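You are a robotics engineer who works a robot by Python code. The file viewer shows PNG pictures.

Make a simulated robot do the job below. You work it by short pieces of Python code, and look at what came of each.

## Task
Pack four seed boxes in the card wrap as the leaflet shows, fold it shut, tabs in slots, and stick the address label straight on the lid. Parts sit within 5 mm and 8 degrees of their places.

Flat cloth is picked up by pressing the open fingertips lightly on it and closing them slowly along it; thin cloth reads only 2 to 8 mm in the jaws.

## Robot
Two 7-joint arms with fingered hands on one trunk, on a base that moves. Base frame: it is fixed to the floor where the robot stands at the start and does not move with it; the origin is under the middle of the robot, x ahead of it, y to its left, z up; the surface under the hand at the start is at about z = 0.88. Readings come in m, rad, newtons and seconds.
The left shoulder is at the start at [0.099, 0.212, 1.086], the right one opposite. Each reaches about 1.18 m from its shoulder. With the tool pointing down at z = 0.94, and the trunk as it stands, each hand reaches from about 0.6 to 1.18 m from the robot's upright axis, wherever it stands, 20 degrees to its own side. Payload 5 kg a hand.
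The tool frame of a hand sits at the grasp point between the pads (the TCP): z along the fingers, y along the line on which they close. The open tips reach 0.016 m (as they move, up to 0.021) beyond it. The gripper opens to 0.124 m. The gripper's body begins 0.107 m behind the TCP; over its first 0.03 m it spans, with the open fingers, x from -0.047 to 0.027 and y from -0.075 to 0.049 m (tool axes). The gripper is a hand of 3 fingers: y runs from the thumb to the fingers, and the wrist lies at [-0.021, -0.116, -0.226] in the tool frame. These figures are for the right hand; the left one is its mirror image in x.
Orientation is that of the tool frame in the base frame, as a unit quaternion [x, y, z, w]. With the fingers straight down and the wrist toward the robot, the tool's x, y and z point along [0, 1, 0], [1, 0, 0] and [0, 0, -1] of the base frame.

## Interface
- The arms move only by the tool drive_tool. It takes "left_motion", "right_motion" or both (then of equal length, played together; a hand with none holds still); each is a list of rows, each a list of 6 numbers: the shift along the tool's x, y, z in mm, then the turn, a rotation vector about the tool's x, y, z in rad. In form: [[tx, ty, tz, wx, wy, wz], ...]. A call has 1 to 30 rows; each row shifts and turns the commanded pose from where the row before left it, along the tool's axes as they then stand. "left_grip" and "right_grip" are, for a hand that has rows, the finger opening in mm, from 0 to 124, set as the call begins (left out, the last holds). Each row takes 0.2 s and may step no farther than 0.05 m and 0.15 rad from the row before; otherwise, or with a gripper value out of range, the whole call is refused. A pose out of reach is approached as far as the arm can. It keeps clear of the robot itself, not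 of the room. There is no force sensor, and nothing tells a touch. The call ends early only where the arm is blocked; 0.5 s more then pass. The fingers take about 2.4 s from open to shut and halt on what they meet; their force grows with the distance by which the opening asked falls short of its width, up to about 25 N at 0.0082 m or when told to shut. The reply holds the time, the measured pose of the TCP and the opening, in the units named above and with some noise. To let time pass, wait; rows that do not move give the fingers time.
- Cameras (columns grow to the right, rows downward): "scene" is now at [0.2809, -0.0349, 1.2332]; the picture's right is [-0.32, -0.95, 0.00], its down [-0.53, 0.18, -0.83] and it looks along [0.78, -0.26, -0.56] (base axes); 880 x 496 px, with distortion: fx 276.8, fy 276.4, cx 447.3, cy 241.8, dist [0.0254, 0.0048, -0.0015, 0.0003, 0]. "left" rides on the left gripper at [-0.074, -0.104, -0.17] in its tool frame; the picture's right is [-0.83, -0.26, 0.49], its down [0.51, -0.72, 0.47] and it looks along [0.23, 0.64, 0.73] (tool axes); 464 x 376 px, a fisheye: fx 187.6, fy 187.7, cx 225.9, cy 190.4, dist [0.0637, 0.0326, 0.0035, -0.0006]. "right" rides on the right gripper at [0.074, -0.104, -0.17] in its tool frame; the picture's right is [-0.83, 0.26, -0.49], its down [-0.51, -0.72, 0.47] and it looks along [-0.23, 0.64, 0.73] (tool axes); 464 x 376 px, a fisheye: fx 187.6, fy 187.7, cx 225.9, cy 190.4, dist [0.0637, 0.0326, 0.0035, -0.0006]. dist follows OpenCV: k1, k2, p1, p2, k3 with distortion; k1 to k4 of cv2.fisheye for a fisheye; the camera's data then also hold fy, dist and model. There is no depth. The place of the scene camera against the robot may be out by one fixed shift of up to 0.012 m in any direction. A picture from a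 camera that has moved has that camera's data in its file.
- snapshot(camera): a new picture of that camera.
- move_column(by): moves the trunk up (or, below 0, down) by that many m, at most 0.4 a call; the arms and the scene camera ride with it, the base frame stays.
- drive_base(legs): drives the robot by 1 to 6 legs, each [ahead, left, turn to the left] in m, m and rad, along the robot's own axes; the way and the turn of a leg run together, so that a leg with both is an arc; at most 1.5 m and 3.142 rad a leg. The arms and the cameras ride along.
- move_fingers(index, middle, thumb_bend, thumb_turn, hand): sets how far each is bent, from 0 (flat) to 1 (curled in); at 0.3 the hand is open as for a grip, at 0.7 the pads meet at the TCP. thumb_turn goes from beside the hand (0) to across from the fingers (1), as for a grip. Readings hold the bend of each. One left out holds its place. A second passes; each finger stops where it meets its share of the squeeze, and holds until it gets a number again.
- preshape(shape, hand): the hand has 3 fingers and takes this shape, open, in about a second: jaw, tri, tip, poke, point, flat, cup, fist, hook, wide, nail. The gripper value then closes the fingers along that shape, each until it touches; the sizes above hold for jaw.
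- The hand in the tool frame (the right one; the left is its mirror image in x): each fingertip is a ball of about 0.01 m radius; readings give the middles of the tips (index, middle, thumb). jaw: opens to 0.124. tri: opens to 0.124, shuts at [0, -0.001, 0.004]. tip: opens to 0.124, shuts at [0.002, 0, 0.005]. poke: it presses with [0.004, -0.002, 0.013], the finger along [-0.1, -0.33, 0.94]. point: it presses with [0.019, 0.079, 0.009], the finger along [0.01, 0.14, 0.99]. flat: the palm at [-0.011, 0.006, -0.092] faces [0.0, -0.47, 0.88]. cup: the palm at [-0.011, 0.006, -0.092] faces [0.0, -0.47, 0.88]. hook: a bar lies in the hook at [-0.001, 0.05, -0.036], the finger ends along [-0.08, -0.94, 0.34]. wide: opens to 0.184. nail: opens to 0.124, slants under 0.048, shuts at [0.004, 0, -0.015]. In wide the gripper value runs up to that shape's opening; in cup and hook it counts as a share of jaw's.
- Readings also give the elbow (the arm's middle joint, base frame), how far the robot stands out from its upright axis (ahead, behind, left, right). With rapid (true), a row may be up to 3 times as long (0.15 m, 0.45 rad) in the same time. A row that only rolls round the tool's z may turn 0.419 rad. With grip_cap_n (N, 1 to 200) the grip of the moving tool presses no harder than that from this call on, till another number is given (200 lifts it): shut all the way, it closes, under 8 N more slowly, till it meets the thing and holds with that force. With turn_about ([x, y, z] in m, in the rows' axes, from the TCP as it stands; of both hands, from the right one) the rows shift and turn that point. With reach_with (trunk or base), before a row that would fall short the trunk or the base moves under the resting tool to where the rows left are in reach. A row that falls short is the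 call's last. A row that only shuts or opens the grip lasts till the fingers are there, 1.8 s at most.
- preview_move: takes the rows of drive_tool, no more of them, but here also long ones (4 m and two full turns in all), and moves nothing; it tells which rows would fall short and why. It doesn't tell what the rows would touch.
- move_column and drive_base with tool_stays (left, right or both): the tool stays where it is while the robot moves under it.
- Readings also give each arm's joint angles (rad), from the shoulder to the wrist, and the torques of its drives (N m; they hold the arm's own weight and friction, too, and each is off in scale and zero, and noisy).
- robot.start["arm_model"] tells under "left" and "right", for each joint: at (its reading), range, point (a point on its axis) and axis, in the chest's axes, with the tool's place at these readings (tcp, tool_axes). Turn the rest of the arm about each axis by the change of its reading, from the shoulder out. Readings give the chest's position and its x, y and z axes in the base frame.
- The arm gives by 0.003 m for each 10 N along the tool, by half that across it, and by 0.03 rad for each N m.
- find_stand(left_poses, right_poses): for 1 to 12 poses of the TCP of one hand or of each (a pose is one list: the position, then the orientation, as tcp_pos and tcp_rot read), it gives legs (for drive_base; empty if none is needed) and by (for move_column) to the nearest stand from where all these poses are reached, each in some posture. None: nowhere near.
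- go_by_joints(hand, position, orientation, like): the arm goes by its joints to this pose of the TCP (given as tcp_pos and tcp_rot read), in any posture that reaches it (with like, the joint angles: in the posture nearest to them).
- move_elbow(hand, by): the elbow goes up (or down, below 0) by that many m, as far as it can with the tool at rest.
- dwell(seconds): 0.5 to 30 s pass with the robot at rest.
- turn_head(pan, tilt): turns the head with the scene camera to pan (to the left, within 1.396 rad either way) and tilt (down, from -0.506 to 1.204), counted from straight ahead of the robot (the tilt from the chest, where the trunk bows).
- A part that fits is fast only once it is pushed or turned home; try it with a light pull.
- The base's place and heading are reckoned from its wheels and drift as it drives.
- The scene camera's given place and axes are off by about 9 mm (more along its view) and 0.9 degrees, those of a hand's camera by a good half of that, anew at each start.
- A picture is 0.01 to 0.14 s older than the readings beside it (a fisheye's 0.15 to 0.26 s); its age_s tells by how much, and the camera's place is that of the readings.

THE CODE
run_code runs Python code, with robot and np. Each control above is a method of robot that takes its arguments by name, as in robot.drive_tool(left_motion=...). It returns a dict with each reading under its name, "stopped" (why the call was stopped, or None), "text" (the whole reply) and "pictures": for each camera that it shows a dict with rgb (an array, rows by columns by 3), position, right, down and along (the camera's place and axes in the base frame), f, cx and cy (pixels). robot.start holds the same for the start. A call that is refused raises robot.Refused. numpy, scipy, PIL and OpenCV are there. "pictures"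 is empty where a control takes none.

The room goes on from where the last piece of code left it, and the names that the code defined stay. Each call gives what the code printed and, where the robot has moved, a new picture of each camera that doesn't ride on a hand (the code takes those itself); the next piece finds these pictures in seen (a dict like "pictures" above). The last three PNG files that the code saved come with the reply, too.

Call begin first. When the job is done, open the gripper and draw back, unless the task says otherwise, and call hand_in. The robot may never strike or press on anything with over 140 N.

Request:
begin()

```text
The code runs in /workdir/runs/start0.
time: 0.0
left_tcp_pos: [0.8264, 0.1156, 1.1083]
left_tcp_rot: [0.707, 0.707, 0.0, 0.0]
left_gripper_width: 0.1237
left_shape: jaw
left_bend: [0.3, 0.3, 0.3, 0.97]
left_fingertips: [[-0.0093, 0.0708, 0.0039], [0.0161, 0.071, 0.0046], [0.0, -0.0721, 0.0017]]
left_joint angles: [1.953, 0.4, -0.611, 1.696, 0.735, -2.011, 0.684]
left_joint torques: [42.8, 2.25, 10.17, 5.92, -1.03, 1.41, -0.06]
left_elbow: [0.5389, 0.3802, 1.0042]
right_tcp_pos: [0.6289, -0.5762, 1.1986]
right_tcp_rot: [0.707, 0.707, 0.0, -0.001]
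right_gripper_width: 0.1237
right_shape: jaw
right_bend: [0.3, 0.3, 0.3, 0.97]
right_fingertips: [[0.0095, 0.0711, 0.0037], [-0.0162, 0.0719, 0.0048], [0.0003, -0.0724, 0.002]]
right_joint angles: [0.696, 1.836, 0.426, 1.705, 1.77, -1.375, 0.244]
right_joint torques: [18.87, 37.37, 21.6, -5.59, 0.09, 1.52, -0.1]
right_elbow: [0.1218, -0.669, 1.227]
trunk travel left (down, up): [-0.275, 0.288]
robot x, y, heading: [-0.0011, 0.0003, -0.001]
stands out: [0.92, 0.297, 0.471, 0.75]
chest position: [0.083, 0.0007, 1.098]
chest axes: [[0.8074, 0.0, -0.59], [0.0, 1.0, 0.0], [0.59, 0.0, 0.8074]]
head pan, tilt: [-0.326, 0.6]
at 0 s; pictures: scene
```

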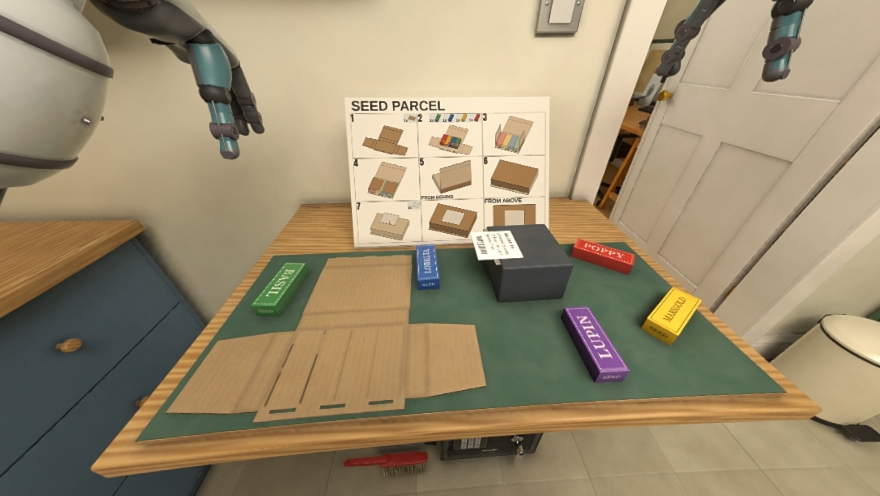

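```python
import cv2, json
from PIL import Image
s=robot.start
print(s.keys())
print(s['arm_model'])
p=s['pictures']['scene']
print({k:v for k,v in p.items() if k!='rgb'})
im=p['rgb']
Image.fromarray(cv2.resize(im[85:255,335:560],None,fx=6,fy=6,interpolation=cv2.INTER_CUBIC)).save('leaf.png')
Image.fromarray(cv2.resize(im[230:440,150:520],None,fx=4,fy=4,interpolation=cv2.INTER_CUBIC)).save('card.png')
```

```text
dict_keys(['stopped', 'text', 'time', 'left_tcp_pos', 'left_tcp_rot', 'left_gripper_width', 'left_shape', 'left_bend', 'left_fingertips', 'left_joint angles', 'left_joint torques', 'left_elbow', 'right_tcp_pos', 'right_tcp_rot', 'right_gripper_width', 'right_shape', 'right_bend', 'right_fingertips', 'right_joint angles', 'right_joint torques', 'right_elbow', 'trunk travel left (down, up)', 'robot x, y, heading', 'stands out', 'chest position', 'chest axes', 'head pan, tilt', 'pictures', 'arm_model'])
{'left': {'at': [1.95233, 0.39951, -0.61052, 1.69576, 0.73531, -2.0101, 0.68487], 'range': [[-1.15192, 2.96706], [-0.40143, 2.56563], [-2.56563, 2.56563], [0.03491, 2.51327], [-2.86234, 2.86234], [-2.00713, 2.00713], [-3.00197, 3.00197]], 'point': [[0.02, 0.1279, 0.0], [0.02, 0.2117, 0.0], [0.1427, 0.2675, 0.0492], [0.4255, 0.3788, 0.1944], [0.4267, 0.3094, 0.3226], [0.3655, 0.1375, 0.5611], [0.4181, 0.1375, 0.5451]], 'axis': [[0.0, -1.0, 0.0], [-0.3723, 0.0, 0.9281], [-0.855, -0.3889, -0.343], [0.5092, -0.7548, -0.4135], [0.2039, 0.5725, -0.7941], [-0.1832, -0.7745, -0.6055], [-0.9571, 0.0, 0.2897]], 'slides': [False, False, False, False, False, False, False], 'tcp': [0.592, 0.1161, 0.4473], 'tool_axes': [[0.0, 1.0, 0.0001], [0.8074, 0.0, 0.59], [0.59, 0.0001, -0.8074]]}, 'right': {'at': [0.69621, 1.83626, 0.42621, 1.70588, 1.77064, -1.37549, 0.24487], 'range': [[-1.15192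, 2.96706], [-0.40143, 2.56563], [-2.56563, 2.56563], [0.03491, 2.51327], [-2.86234, 2.86234], [-2.00713, 2.00713], [-3.00197, 3.00197]], 'point': [[0.02, -0.128, 0.0], [0.02, -0.2117, 0.0], [-0.0042, -0.3502, 0.0289], [-0.0446, -0.6695, 0.1282], [0.0167, -0.6698, 0.2605], [0.1552, -0.5985, 0.5172], [0.2079, -0.5985, 0.5013]], 'axis': [[0.0, -1.0, 0.0], [-0.7672, 0.0, -0.6414], [-0.1683, -0.965, 0.2013], [-0.8808, 0.2389, 0.4089], [0.4613, 0.2374, 0.8549], [0.0698, -0.9703, 0.2318], [0.9572, -0.0003, -0.2894]], 'slides': [False, False, False, False, False, False, False], 'tcp': [0.3818, -0.5772, 0.4036], 'tool_axes': [[0.0004, 1.0, 0.0004], [0.8072, -0.0006, 0.5903], [0.5903, 0.0001, -0.8072]]}}
{'position': array([ 0.2809, -0.0349,  1.2332]), 'right': array([-0.32  , -0.9474,  0.    ]), 'down': array([-0.5348,  0.1806, -0.8255]), 'along': array([ 0.7821, -0.2642, -0.5644]), 'f': 276.8, 'cx': 447.3, 'cy': 241.8, 'fy': 276.4, 'dist': array([ 0.0254,  0.0048, -0.0015,  0.0003,  0.    ]), 'model': 'radial', 'age_s': 0.023}
at 0 s; pictures: leaf.png, card.png
```

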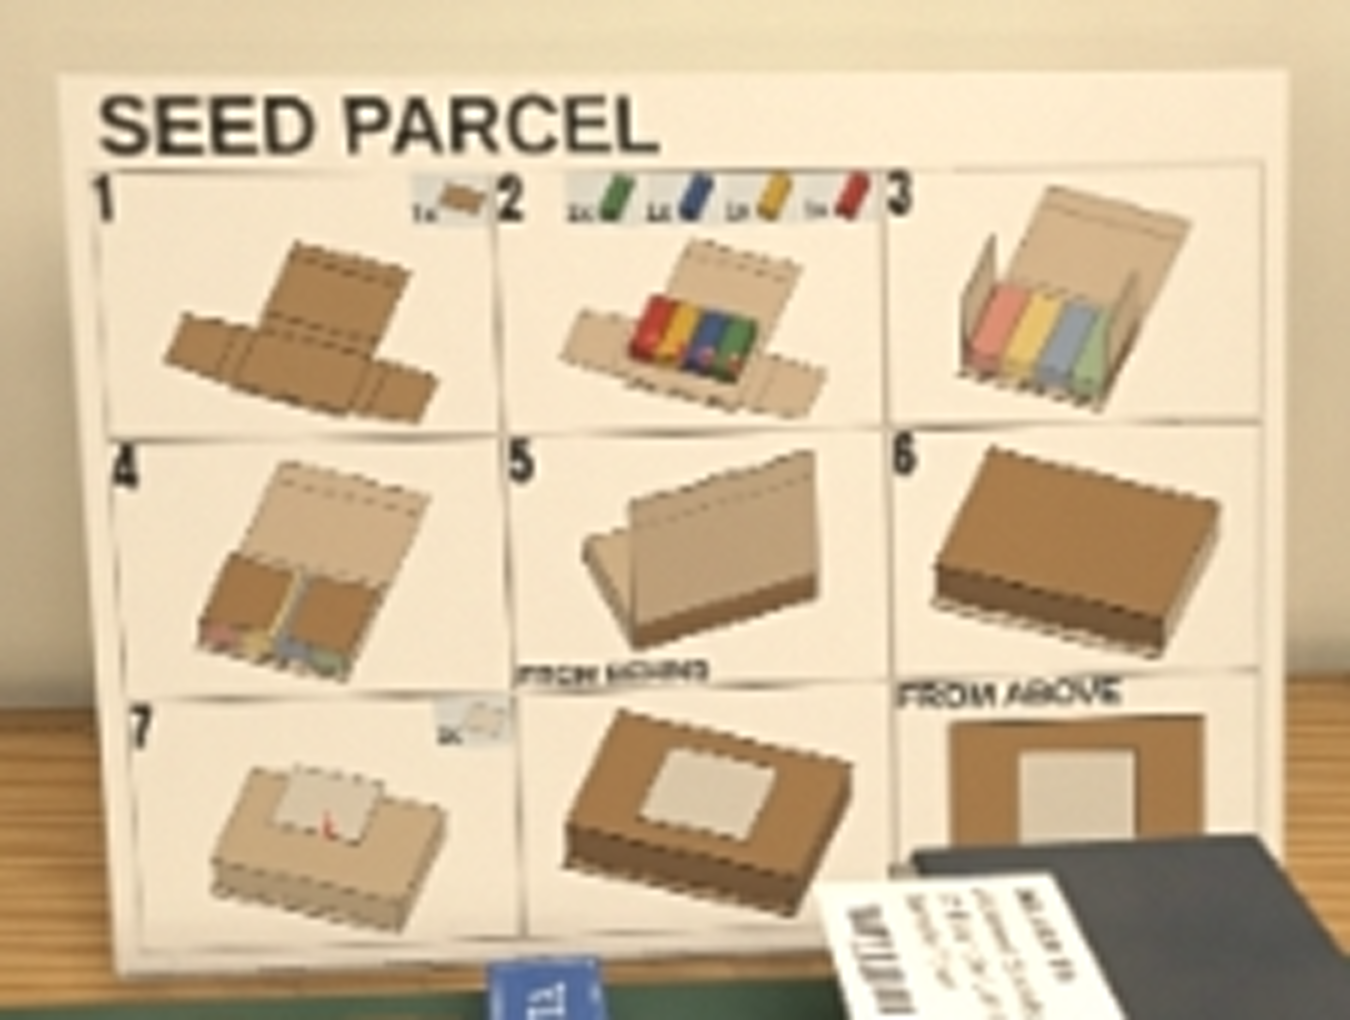

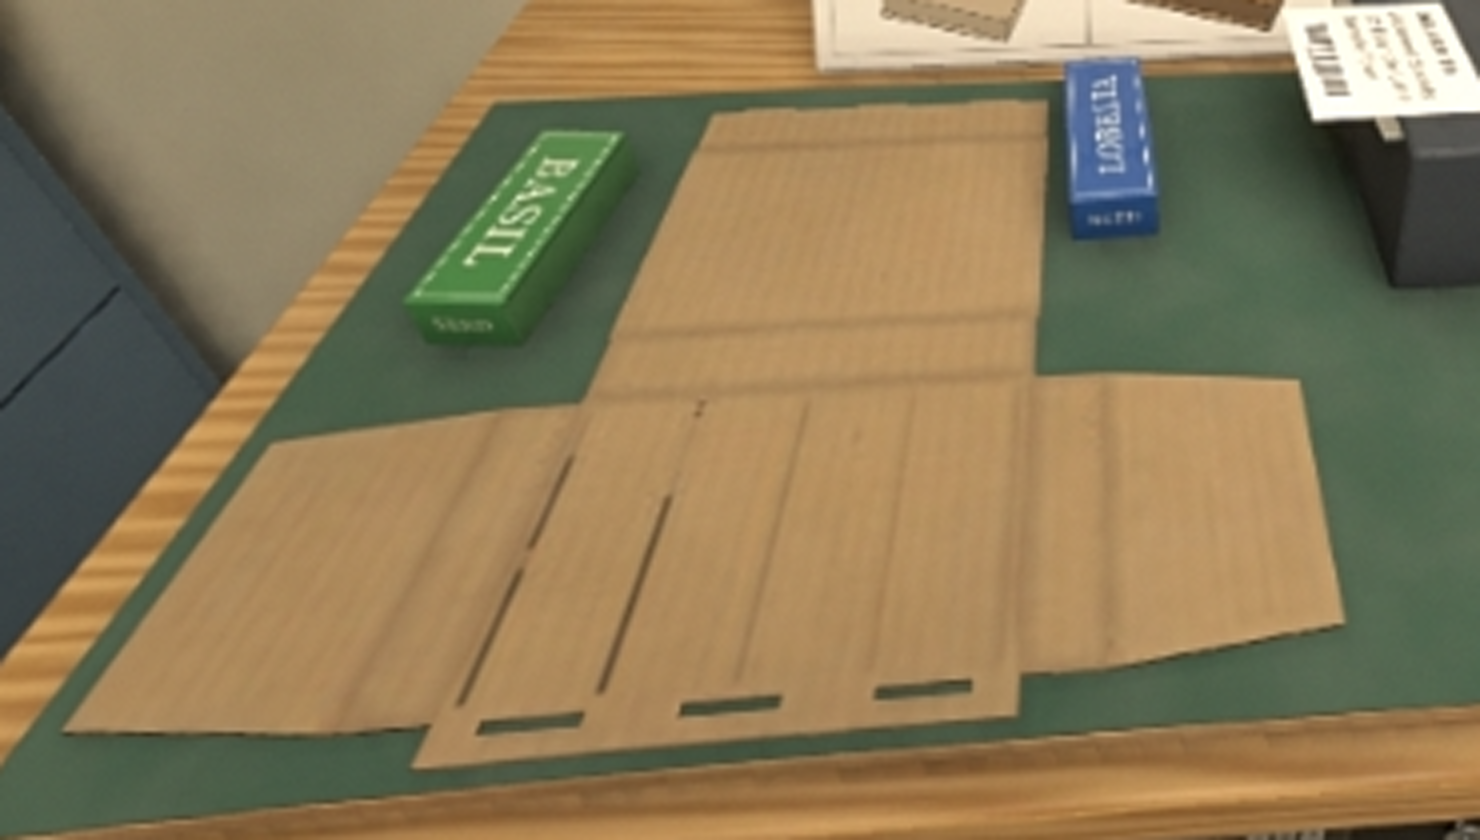

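```python
from scipy.spatial.transform import Rotation as R
def proj(p,P):
    P=np.atleast_2d(np.asarray(P,float))
    M=np.array([p['right'],p['down'],p['along']])
    c=(P-p['position'])@M.T
    d=p['dist']
    if p['model']=='radial':
        x=c[:,0]/c[:,2]; y=c[:,1]/c[:,2]; r2=x*x+y*y
        k=1+d[0]*r2+d[1]*r2*r2+d[4]*r2**3
        xd=x*k+2*d[2]*x*y+d[3]*(r2+2*x*x); yd=y*k+d[2]*(r2+2*y*y)+2*d[3]*x*y
        xd=np.where(c[:,2]>0.01,xd,-1e3)
    else:
        r=np.hypot(c[:,0],c[:,1])+1e-12; th=np.arctan2(r,c[:,2])
        td=th*(1+d[0]*th**2+d[1]*th**4+d[2]*th**6+d[3]*th**8)
        xd=c[:,0]/r*td; yd=c[:,1]/r*td
    return np.stack([p['f']*xd+p['cx'],p['fy']*yd+p['cy']],1)
def ray(p,uv):
    uv=np.atleast_2d(np.asarray(uv,float))
    K=np.array([[p['f'],0,p['cx']],[0,p['fy'],p['cy']],[0,0,1]])
    d=np.array(p['dist'],float)
    if p['model']=='radial':
        n=cv2.undistortPoints(uv.reshape(-1,1,2),K,d).reshape(-1,2)
        c=np.c_[n,np.ones(len(n))]
    else:
        x=(uv[:,0]-p['cx'])/p['f']; y=(uv[:,1]-p['cy'])/p['fy']; td=np.hypot(x,y)+1e-12
        th=td.copy()
        for _ in range(30):
            f=th*(1+d[0]*th**2+d[1]*th**4+d[2]*th**6+d[3]*th**8)-td
            th-=f/(1+3*d[0]*th**2+5*d[1]*th**4+7*d[2]*th**6+9*d[3]*th**8)
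        c=np.c_[x/td*np.sin(th),y/td*np.sin(th),np.cos(th)]
    M=np.array([p['right'],p['down'],p['along']])
    v=c@M
    return v/np.linalg.norm(v,axis=1,keepdims=True)
def onz(p,uv,z):
    v=ray(p,uv); t=(z-p['position'][2])/v[:,2]
    return p['position']+v*t[:,None]
def ortho(p,z,xr,yr,res=0.001,name=None,grid=0.05):
    xs=np.arange(xr[1],xr[0],-res); ys=np.arange(yr[1],yr[0],-res)
    X,Y=np.meshgrid(xs,ys,indexing='ij')
    uv=proj(p,np.c_[X.ravel(),Y.ravel(),np.full(X.size,z)]).reshape(X.shape+(2,)).astype(np.float32)
    o=cv2.remap(p['rgb'],uv[...,0],uv[...,1],cv2.INTER_CUBIC)
    if grid:
        o2=o.copy()
        for x in np.arange(np.ceil(xr[0]/grid)*grid,xr[1],grid):
            r=int(round((xr[1]-x)/res)); cv2.line(o2,(0,r),(o.shape[1],r),(0,255,255),1); 
        for y in np.arange(np.ceil(yr[0]/grid)*grid,yr[1],grid):
            c=int(round((yr[1]-y)/res)); cv2.line(o2,(c,0),(c,o.shape[0]),(0,255,255),1)
        o=cv2.addWeighted(o,0.75,o2,0.25,0)
        for x in np.arange(np.ceil(xr[0]/grid)*grid,xr[1],grid):
            r=int(round((xr[1]-x)/res)); cv2.putText(o,'%.2f'%x,(2,r-2),0,0.45,(255,255,255),1)
        for y in np.arange(np.ceil(yr[0]/grid)*grid,yr[1],grid):
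            c=int(round((yr[1]-y)/res)); cv2.putText(o,'%.2f'%y,(c+2,12),0,0.45,(255,255,255),1)
    if name: Image.fromarray(o).save(name)
    return o
def crop(p,box,sc,name):
    im=p['rgb'] if isinstance(p,dict) else p
    x0,y0,x1,y1=box
    Image.fromarray(cv2.resize(im[y0:y1,x0:x1],None,fx=sc,fy=sc,interpolation=cv2.INTER_CUBIC)).save(name)
p0=s['pictures']['scene']
ortho(p0,0.88,(0.25,1.1),(-0.8,0.4),0.001,'top.png');
a=robot.snapshot(camera='left'); b=robot.snapshot(camera='right')
print(a.keys())
pl=a['pictures']['left']; pr=b['pictures']['right']
crop(pl,(0,0,464,376),2,'l.png'); crop(pr,(0,0,464,376),2,'r.png')
print({k:v for k,v in pl.items() if k!='rgb'})
```

```text
dict_keys(['stopped', 'text', 'taken', 'pictures'])
{'position': array([0.7221, 0.0431, 1.2791]), 'right': array([-0.2618, -0.8297, -0.4931]), 'down': array([-0.7212,  0.5077, -0.4714]), 'along': array([ 0.6414,  0.2322, -0.7312]), 'f': 187.6, 'cx': 225.9, 'cy': 190.4, 'fy': 187.7, 'dist': array([ 0.0637,  0.0326,  0.0035, -0.0006]), 'model': 'fisheye', 'age_s': 0.182}
at 0 s; pictures: top.png, l.png, r.png
```

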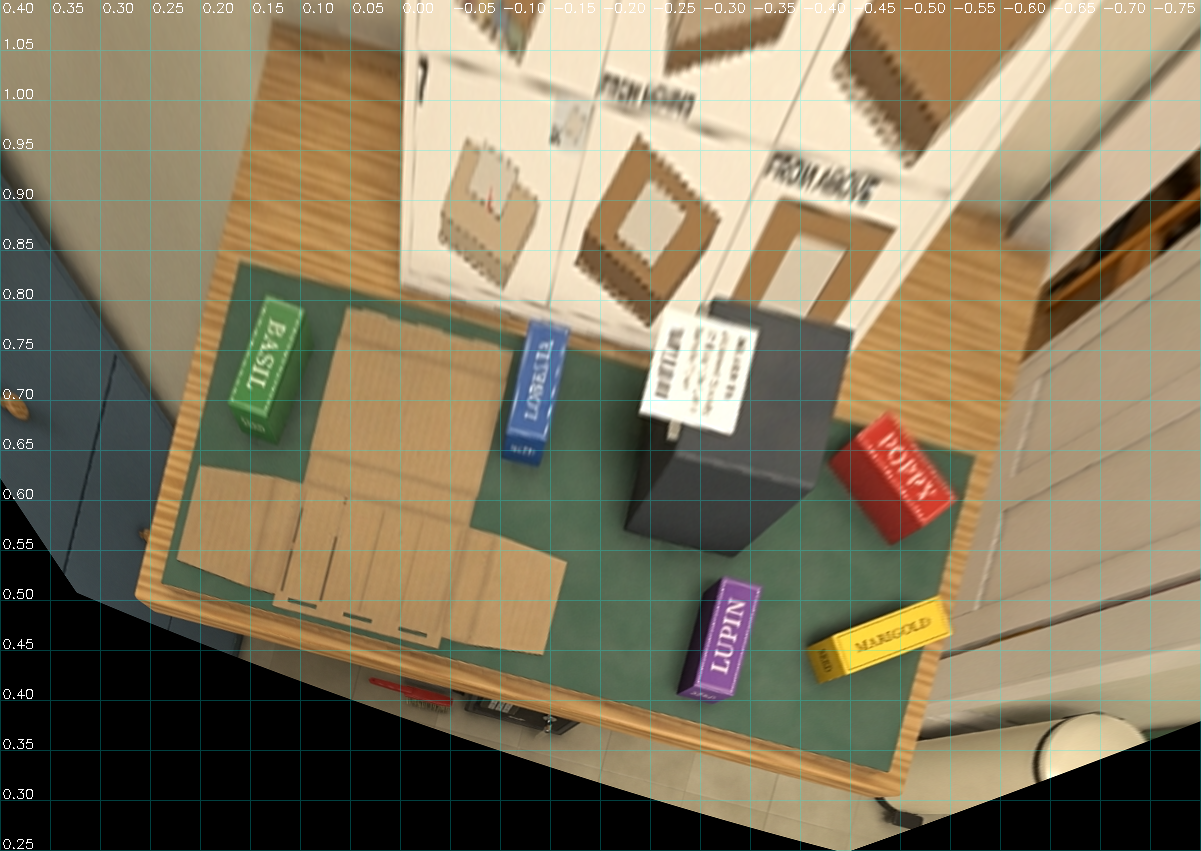

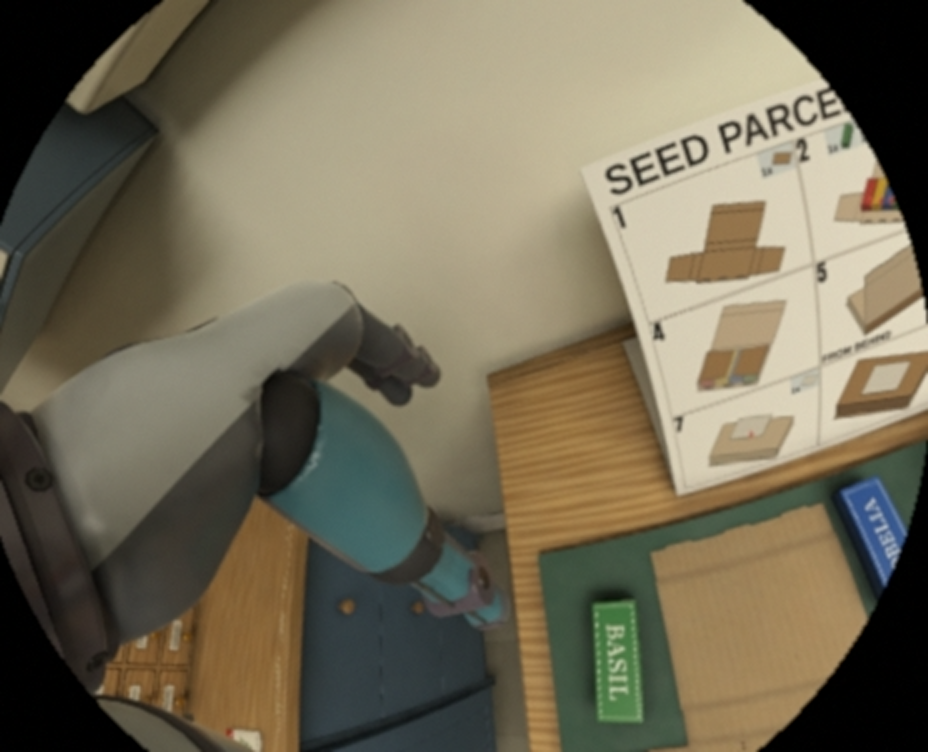

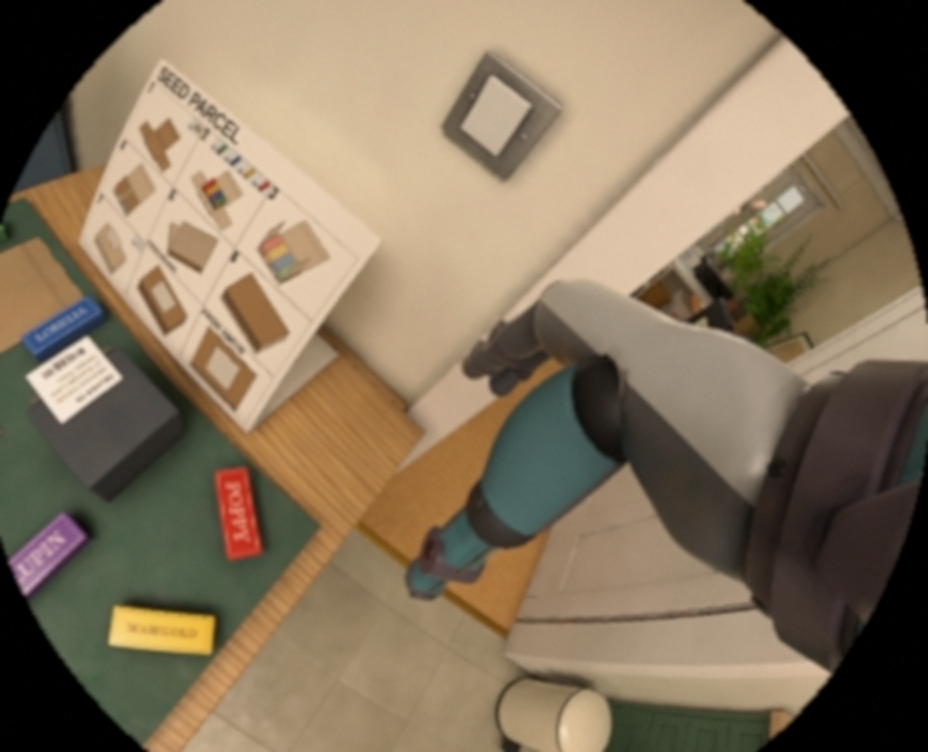

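```python
r1=robot.turn_head(pan=1.39,tilt=0.6); print(r1['text'][:200], r1['pictures'].keys())
pa=robot.snapshot(camera='scene')['pictures']['scene']; Image.fromarray(pa['rgb']).save('a.png')
r1=robot.turn_head(pan=-1.39,tilt=0.6)
pb=robot.snapshot(camera='scene')['pictures']['scene']; Image.fromarray(pb['rgb']).save('b.png')
r1=robot.turn_head(pan=-0.25,tilt=0.3)
print(r1['text'])
```

```text
time: 2.1
left_tcp_pos: [0.8263, 0.1157, 1.1083]
left_tcp_rot: [0.707, 0.707, 0.0, 0.0]
left_gripper_width: 0.1237
left_shape: jaw
left_bend: [0.3, 0.3, 0.3, 0.97]
left_fingertips: [[-0.0093, 0.0708,  dict_keys([])
time: 6.8
left_tcp_pos: [0.8263, 0.1156, 1.1083]
left_tcp_rot: [0.707, 0.707, 0.0, 0.0]
left_gripper_width: 0.1237
left_shape: jaw
left_bend: [0.3, 0.3, 0.3, 0.97]
left_fingertips: [[-0.0093, 0.0708, 0.0039], [0.0161, 0.071, 0.0046], [0.0, -0.0721, 0.0017]]
left_joint angles: [1.953, 0.4, -0.611, 1.696, 0.735, -2.011, 0.684]
left_joint torques: [42.76, 3.06, 10.4, 5.57, -1.01, 1.39, -0.01]
left_elbow: [0.5389, 0.3802, 1.0042]
right_tcp_pos: [0.6288, -0.5762, 1.1986]
right_tcp_rot: [0.707, 0.707, 0.0, -0.001]
right_gripper_width: 0.1237
right_shape: jaw
right_bend: [0.3, 0.3, 0.3, 0.97]
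right_fingertips: [[0.0095, 0.0711, 0.0037], [-0.0162, 0.0719, 0.0048], [0.0003, -0.0724, 0.002]]
right_joint angles: [0.696, 1.836, 0.426, 1.705, 1.77, -1.375, 0.244]
right_joint torques: [18.63, 37.23, 21.54, -5.43, 0.12, 1.56, -0.07]
right_elbow: [0.1218, -0.669, 1.227]
trunk travel left (down, up): [-0.275, 0.288]
robot x, y, heading: [-0.0011, 0.0003, -0.001]
stands out: [0.92, 0.297, 0.471, 0.75]
chest position: [0.083, 0.0007, 1.098]
chest axes: [[0.8074, 0.0, -0.59], [0.0, 1.0, 0.0], [0.59, 0.0, 0.8074]]
head pan, tilt: [-0.251, 0.3]
at 7 s; pictures: scene, a.png, b.png
```

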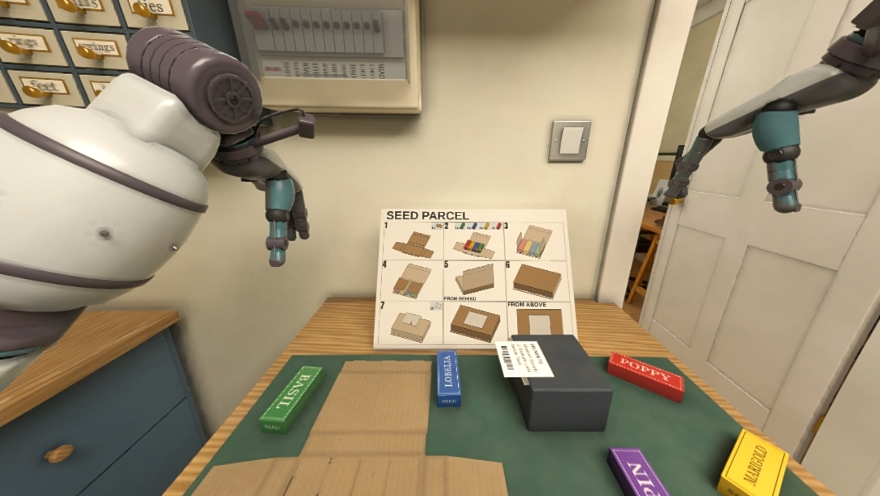

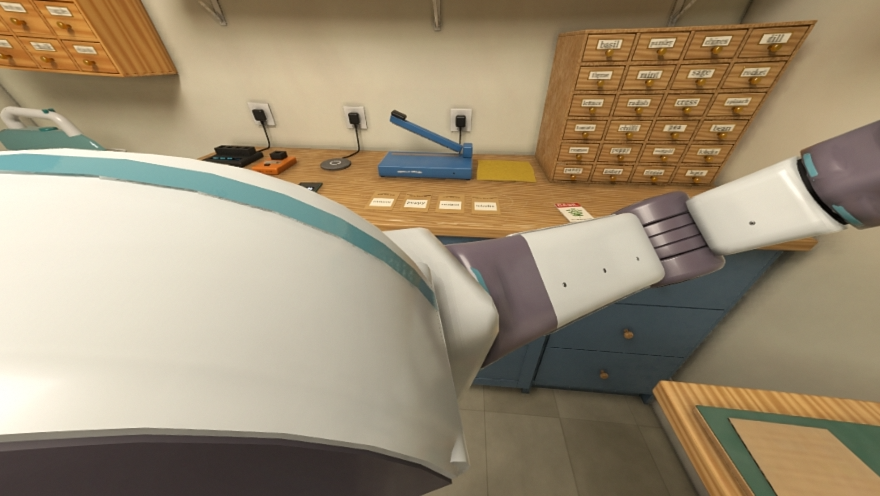

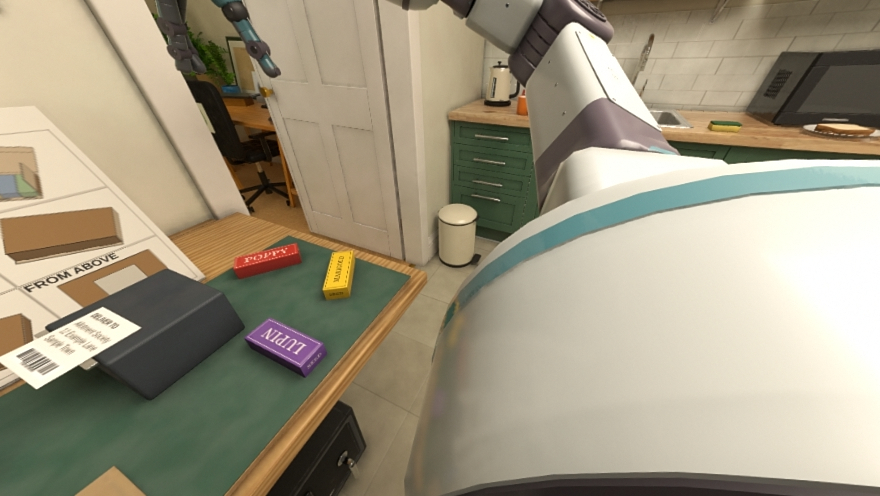

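```python
def tri(obs):
    A=np.zeros((3,3)); b=np.zeros(3); L=[]
    for p,uv in obs:
        v=ray(p,uv)[0]; M=np.eye(3)-np.outer(v,v); A+=M; b+=M@p['position']; L.append((M,p['position']))
    X=np.linalg.solve(A,b)
    return X,[round(float(np.linalg.norm(M@(X-o))),4) for M,o in L]
def snap(c='scene'):
    return robot.snapshot(camera=c)['pictures'][c]
p1=seen['scene']
print(p1['position'],pa['position'],pb['position'])
# mat far-left corner
print('mat FL',tri([(p0,(273.5,255.5)),(pl,(270,276))]))
print('mat FR',tri([(p0,(626,241.5)),(pr,(160,262.5))]))
print('leaf TL',tri([(p0,(344.5,97.5)),(pl,(291,84.5)),(pr,(81.5,30))]))
print('leaf BL',tri([(p0,(354.5,247.5)),(pl,(339,247.5)),(pr,(40,122))]))
print('leaf TR',tri([(p0,(550,96.5)),(pr,(191,120))]))
views=[]
for pan in (0.42,-0.95):
    robot.turn_head(pan=pan,tilt=0.35); q=snap(); views.append(q)
Image.fromarray(views[0]['rgb']).save('a.png');Image.fromarray(views[1]['rgb']).save('b.png')
```

```text
[ 0.2912 -0.0291  1.2672] [0.1974 0.1071 1.2332] [ 0.1975 -0.1072  1.2333]
mat FL (array([0.79766256, 0.14109737, 0.90516111]), [0.0046, 0.0046])
mat FR (array([ 0.63133929, -0.55947039,  0.89246156]), [0.0012, 0.0012])
leaf TL (array([ 0.94740871, -0.04764034,  1.14318125]), [0.0132, 0.0047, 0.0095])
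leaf BL (array([ 0.79857333, -0.00867651,  0.88123059]), [0.0105, 0.0073, 0.0095])
leaf TR (array([ 0.83769067, -0.45644529,  1.14771452]), [0.006, 0.006])
at 10 s; pictures: scene, a.png, b.png
```

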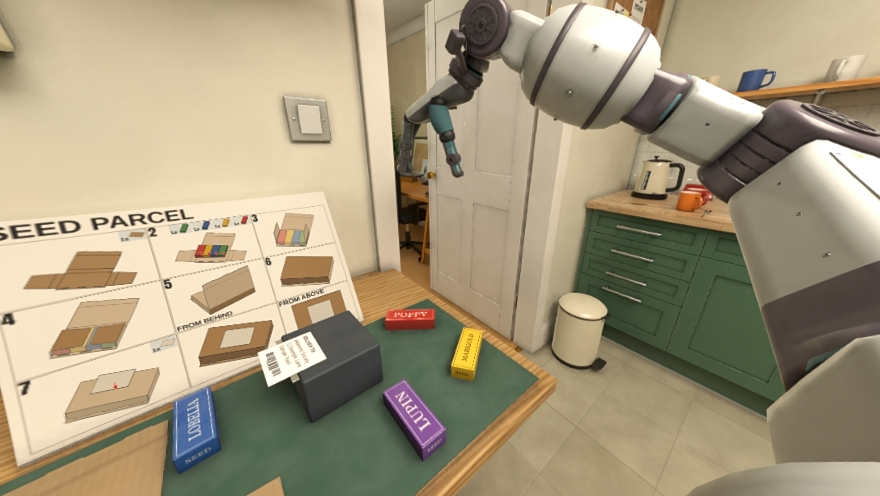

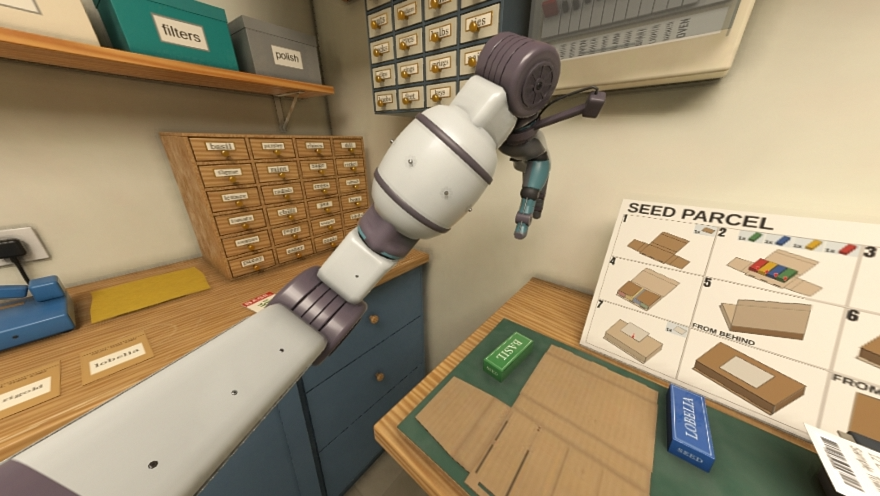

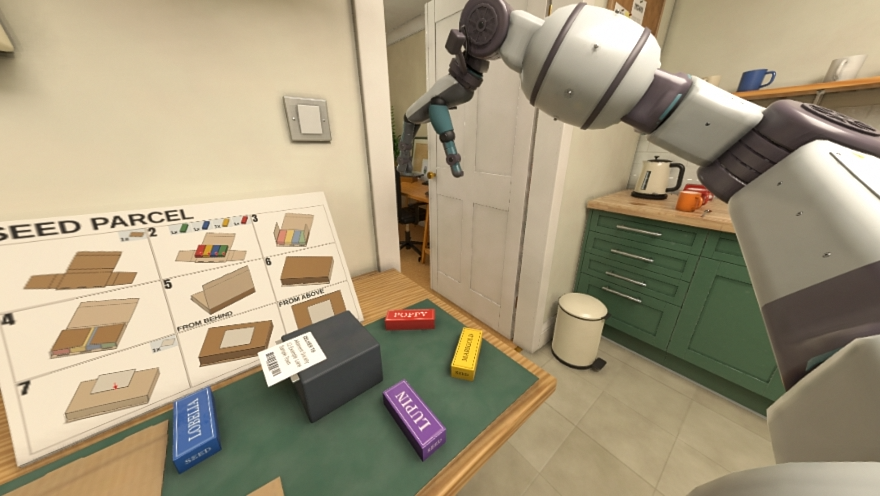

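```python
TL,_=tri([(p1,(381,208.5)),(views[0],(623.5,198.5)),(p0,(344.5,97.5))]);print(TL,_)
BL,_=tri([(p1,(373,348)),(views[0],(579,344)),(views[1],(17,468)),(p0,(354.5,247.5))]);print(BL,_)
TR,_=tri([(p1,(567,209.5)),(views[1],(324,191.5)),(p0,(550,96.5))]);print(TR,_)
def planeimg(p,O,U,V,n,m,u0=0,u1=1,v0=0,v1=1):
    a,b=np.meshgrid(np.linspace(u0,u1,n),np.linspace(v0,v1,m))
    P=O+a.ravel()[:,None]*U+b.ravel()[:,None]*V
    uv=proj(p,P).reshape(m,n,2).astype(np.float32)
    ok=(uv[...,0]>1)&(uv[...,0]<p['rgb'].shape[1]-2)&(uv[...,1]>1)&(uv[...,1]<p['rgb'].shape[0]-2)
    return cv2.remap(p['rgb'],uv[...,0],uv[...,1],cv2.INTER_LANCZOS4),ok
lv=[]
for pan,tilt in [(-1.0,0.3),(-1.05,0.25),(-1.15,0.2),(-1.25,0.2),(0.42,0.2),(0.35,0.25),(0.5,0.2),(0.6,0.2)]:
    robot.turn_head(pan=pan,tilt=tilt); lv.append(snap())
ims=[planeimg(q,TL,TR-TL,BL-TL,1400,1050) for q in lv]
Image.fromarray(ims[0][0]).save('a.png');Image.fromarray(ims[5][0]).save('b.png')
robot.turn_head(pan=-0.25,tilt=0.7);
```

```text
[ 0.88170888 -0.03849512  1.16110602] [0.0013, 0.0018, 0.0016]
[ 0.76574621 -0.00272576  0.90993968] [0.0009, 0.0026, 0.0001, 0.002]
[ 0.78495509 -0.41244741  1.16064078] [0.0011, 0.0014, 0.0006]
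at 21 s; pictures: scene, a.png, b.png
```

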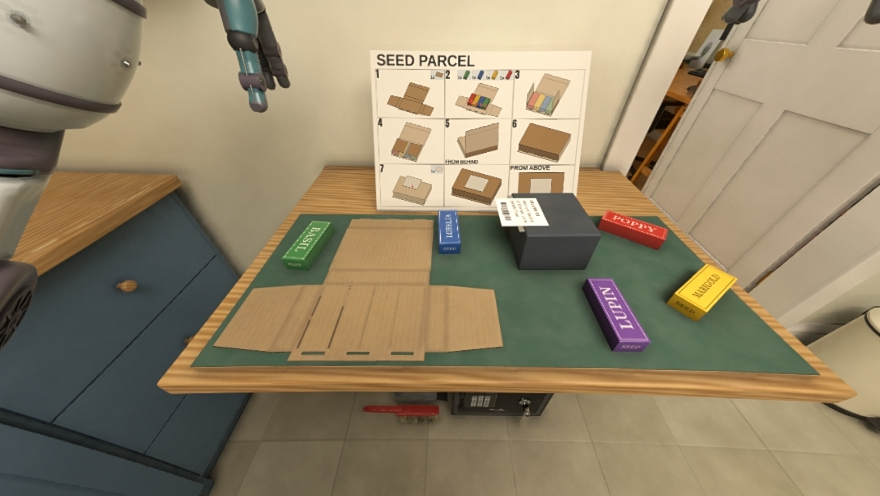

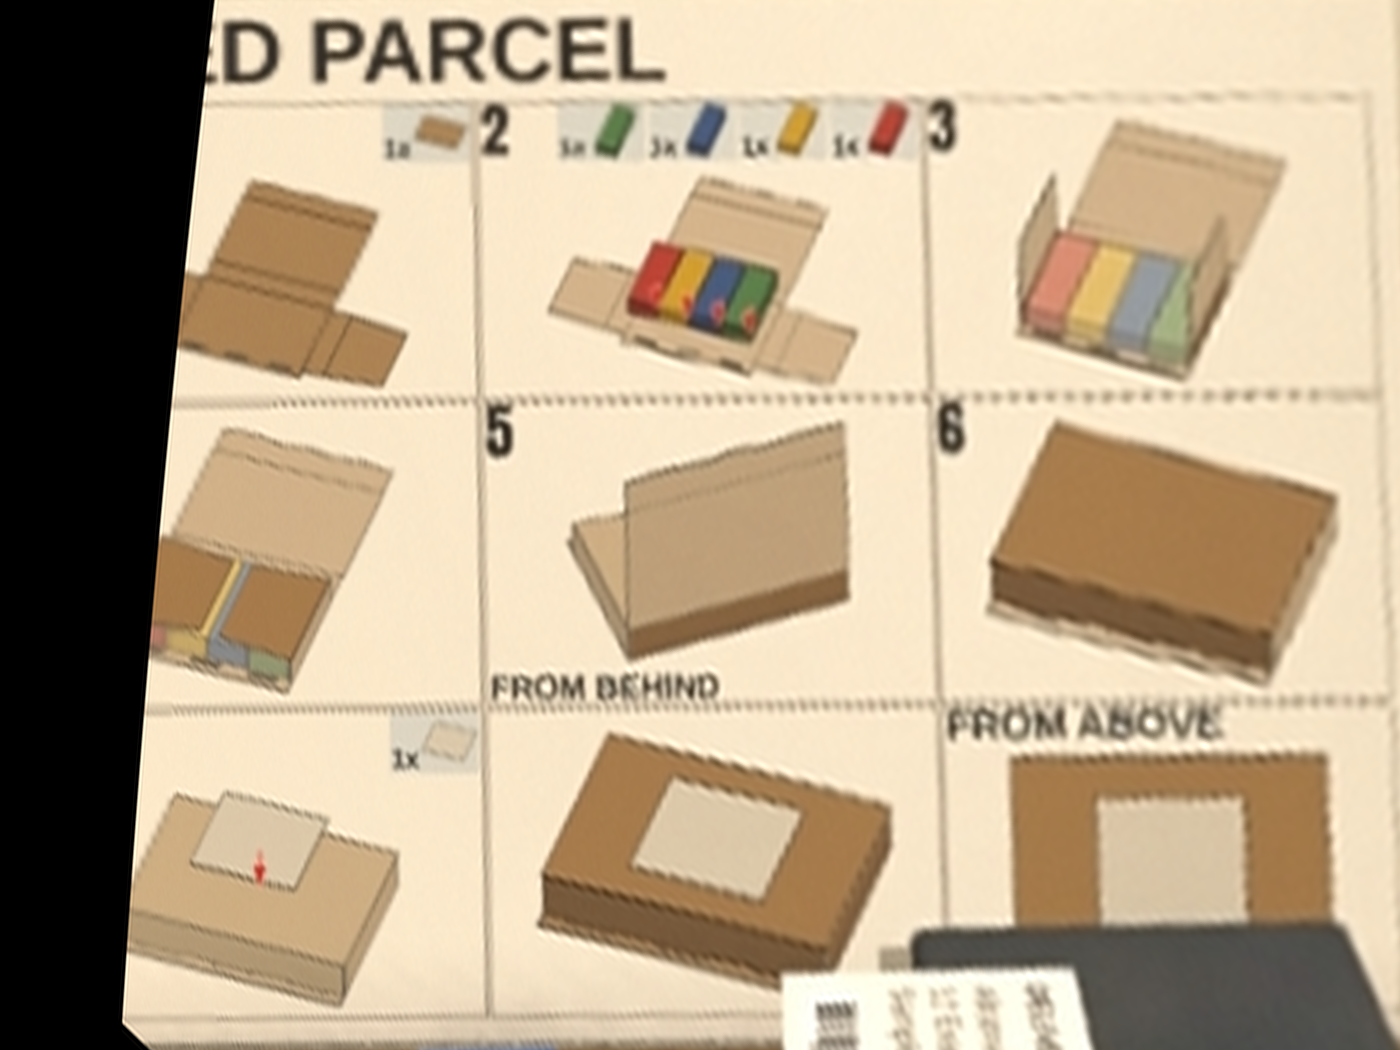

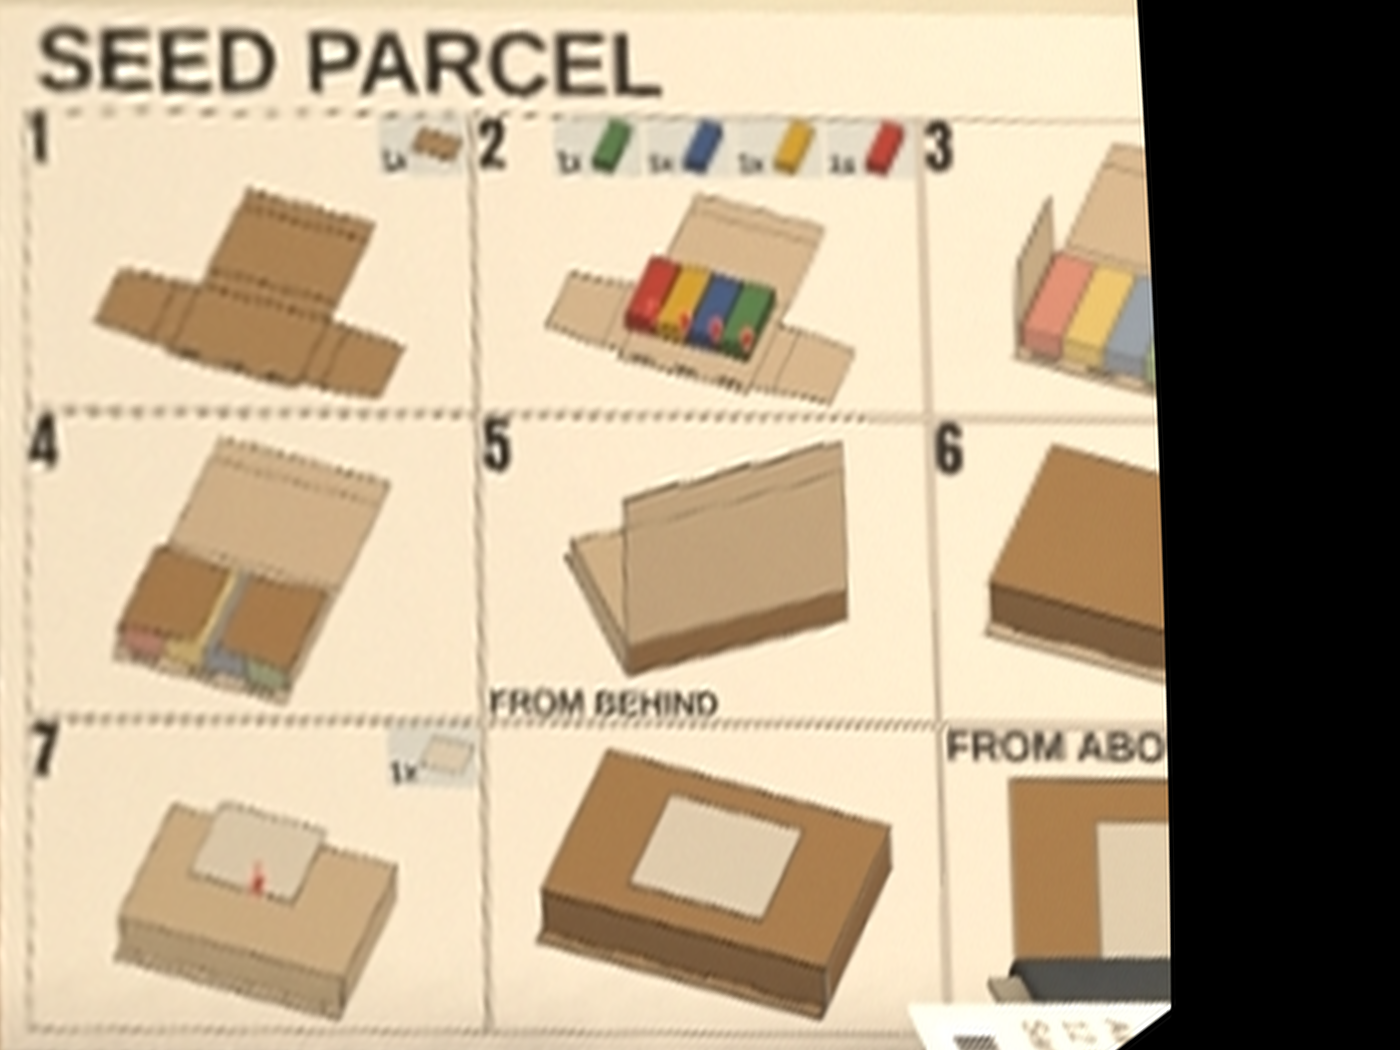

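```python
from scipy.optimize import least_squares
AM=s['arm_model']
ST=dict(robot.dwell(seconds=0.5))
def upd(r):
    global ST
    if 'left_tcp_pos' in r: ST=dict(r)
    return r
def rotm(ax,a):
    x,y,z=ax; c=np.cos(a); sn=np.sin(a); C=1-c
    return np.array([[c+x*x*C,x*y*C-z*sn,x*z*C+y*sn],[y*x*C+z*sn,c+y*y*C,y*z*C-x*sn],[z*x*C-y*sn,z*y*C+x*sn,c+z*z*C]])
_AM={h:dict(at=np.array(AM[h]['at']),pt=np.array(AM[h]['point']),ax=np.array(AM[h]['axis'])/np.linalg.norm(AM[h]['axis'],axis=1,keepdims=True),tcp=np.array(AM[h]['tcp']),T=np.array(AM[h]['tool_axes']).T,rng=np.array(AM[h]['range'])) for h in AM}
def chest(st=None):
    st=st or ST
    return np.array(st['chest position']),np.array(st['chest axes']).T
def fk(h,q,ch=None,full=False):
    m=_AM[h]; cp,cR=ch if ch is not None else chest()
    Rm=cR.copy(); t=cp.copy(); pts=[];axs=[]
    for i in range(7):
        pts.append(Rm@m['pt'][i]+t); axs.append(Rm@m['ax'][i])
        Ri=rotm(m['ax'][i],q[i]-m['at'][i]); ti=m['pt'][i]-Ri@m['pt'][i]
        t=Rm@ti+t; Rm=Rm@Ri
    P=Rm@m['tcp']+t; O=Rm@m['T']
    return (P,O,np.array(pts),np.array(axs)) if full else (P,O)
def ik(h,P,O,q0,ch=None,it=80,marg=0.03):
    m=_AM[h]; q=np.array(q0,float); lo=m['rng'][:,0]+marg; hi=m['rng'][:,1]-marg
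    for k in range(it):
        p,o,pts,axs=fk(h,q,ch,True)
        e=np.r_[P-p,0.3*R.from_matrix(O@o.T).as_rotvec()]
        if np.linalg.norm(e)<2e-4: break
        J=np.r_[np.cross(axs,p-pts).T,0.3*axs.T]
        w=np.ones(7)
        for _ in range(3):
            Jw=J*w
            dq=w*(Jw.T@np.linalg.solve(Jw@Jw.T+1e-4*np.eye(6),e))
            bad=((q<=lo+1e-6)&(dq<0))|((q>=hi-1e-6)&(dq>0))
            if not bad.any(): break
            w[bad]=0
        n=np.abs(dq).max()
        if n>0.3: dq*=0.3/n
        q=np.clip(q+dq,lo,hi)
    return q,np.linalg.norm(e)
for h in ('left','right'):
    P,O,pts,axs=fk(h,ST[h+'_joint angles'],full=True); print(h,P,ST[h+'_tcp_pos']); print(np.round(pts,3))
    print('in tool frame',np.round((pts[4:]-P)@O,3), np.round(axs[4:]@O,3))
# counter at left, table corners
print(onz(pa,[(790,246),(450,232)],0.9), onz(p0,[(144,218),(0,315)],0.9))
print(onz(p0,[(90,466),(822,408),(303,204),(583,198)],0.89))
```

```text
left [0.82473228 0.11723329 1.11012615] [0.8263, 0.1156, 1.1083]
[[0.099 0.129 1.086]
 [0.099 0.212 1.086]
 [0.227 0.268 1.054]
 [0.541 0.38  1.004]
 [0.618 0.31  1.107]
 [0.709 0.138 1.336]
 [0.742 0.138 1.292]]
in tool frame [[ 0.193 -0.207  0.003]
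 [ 0.021 -0.116 -0.226]
 [ 0.021 -0.083 -0.182]] [[ 0.572 -0.304  0.762]
 [-0.775 -0.505  0.38 ]
 [ 0.    -0.602 -0.799]]
right [ 0.6296274  -0.57708228  1.19848574] [0.6288, -0.5762, 1.1986]
[[ 0.099 -0.127  1.086]
 [ 0.099 -0.211  1.086]
 [ 0.097 -0.35   1.124]
 [ 0.123 -0.669  1.228]
 [ 0.25  -0.669  1.298]
 [ 0.514 -0.598  1.424]
 [ 0.547 -0.598  1.38 ]]
in tool frame [[-0.093 -0.379 -0.1  ]
 [-0.021 -0.116 -0.225]
 [-0.021 -0.083 -0.182]] [[ 0.237  0.877 -0.417]
 [-0.97   0.193 -0.145]
 [-0.     0.602  0.799]]
[[0.95364505 0.44720812 0.9       ]
 [0.29832261 0.62426179 0.9       ]] [[1.06176241 0.4510758  0.9       ]
 [0.76943948 0.48334818 0.9       ]]
[[ 0.49987684  0.25792812  0.89      ]
 [ 0.30511711 -0.48850583  0.89      ]
 [ 1.05414588  0.11788503  0.89      ]
 [ 0.84144885 -0.62939356  0.89      ]]
at 22 s; pictures: scene
```

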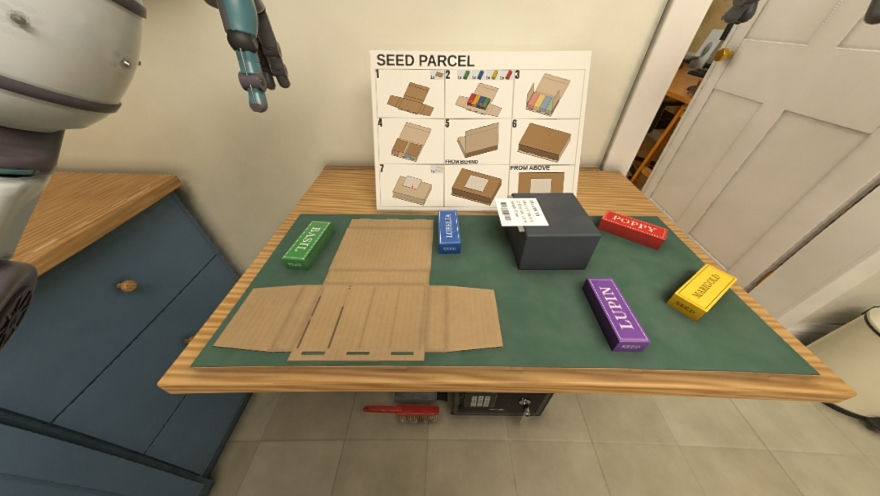

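```python
near=[]
for pan,tilt in [(0.05,0.85),(-0.25,0.85),(0.0,0.35),(-0.6,0.7),(0.6,0.6),(-0.75,0.6)]:
    robot.turn_head(pan=pan,tilt=tilt); near.append(snap())
ortho(near[0],0.885,(0.42,0.85),(-0.2,0.27),0.0004,'top.png');
robot.turn_head(pan=1.39,tilt=0.1); qa=snap()
robot.turn_head(pan=-1.39,tilt=0.1); qb=snap()
Image.fromarray(np.vstack([qa['rgb'],qb['rgb']])).save('a.png')
upd(robot.turn_head(pan=0,tilt=0.7));
```

```text
at 38 s; pictures: scene, top.png, a.png
```

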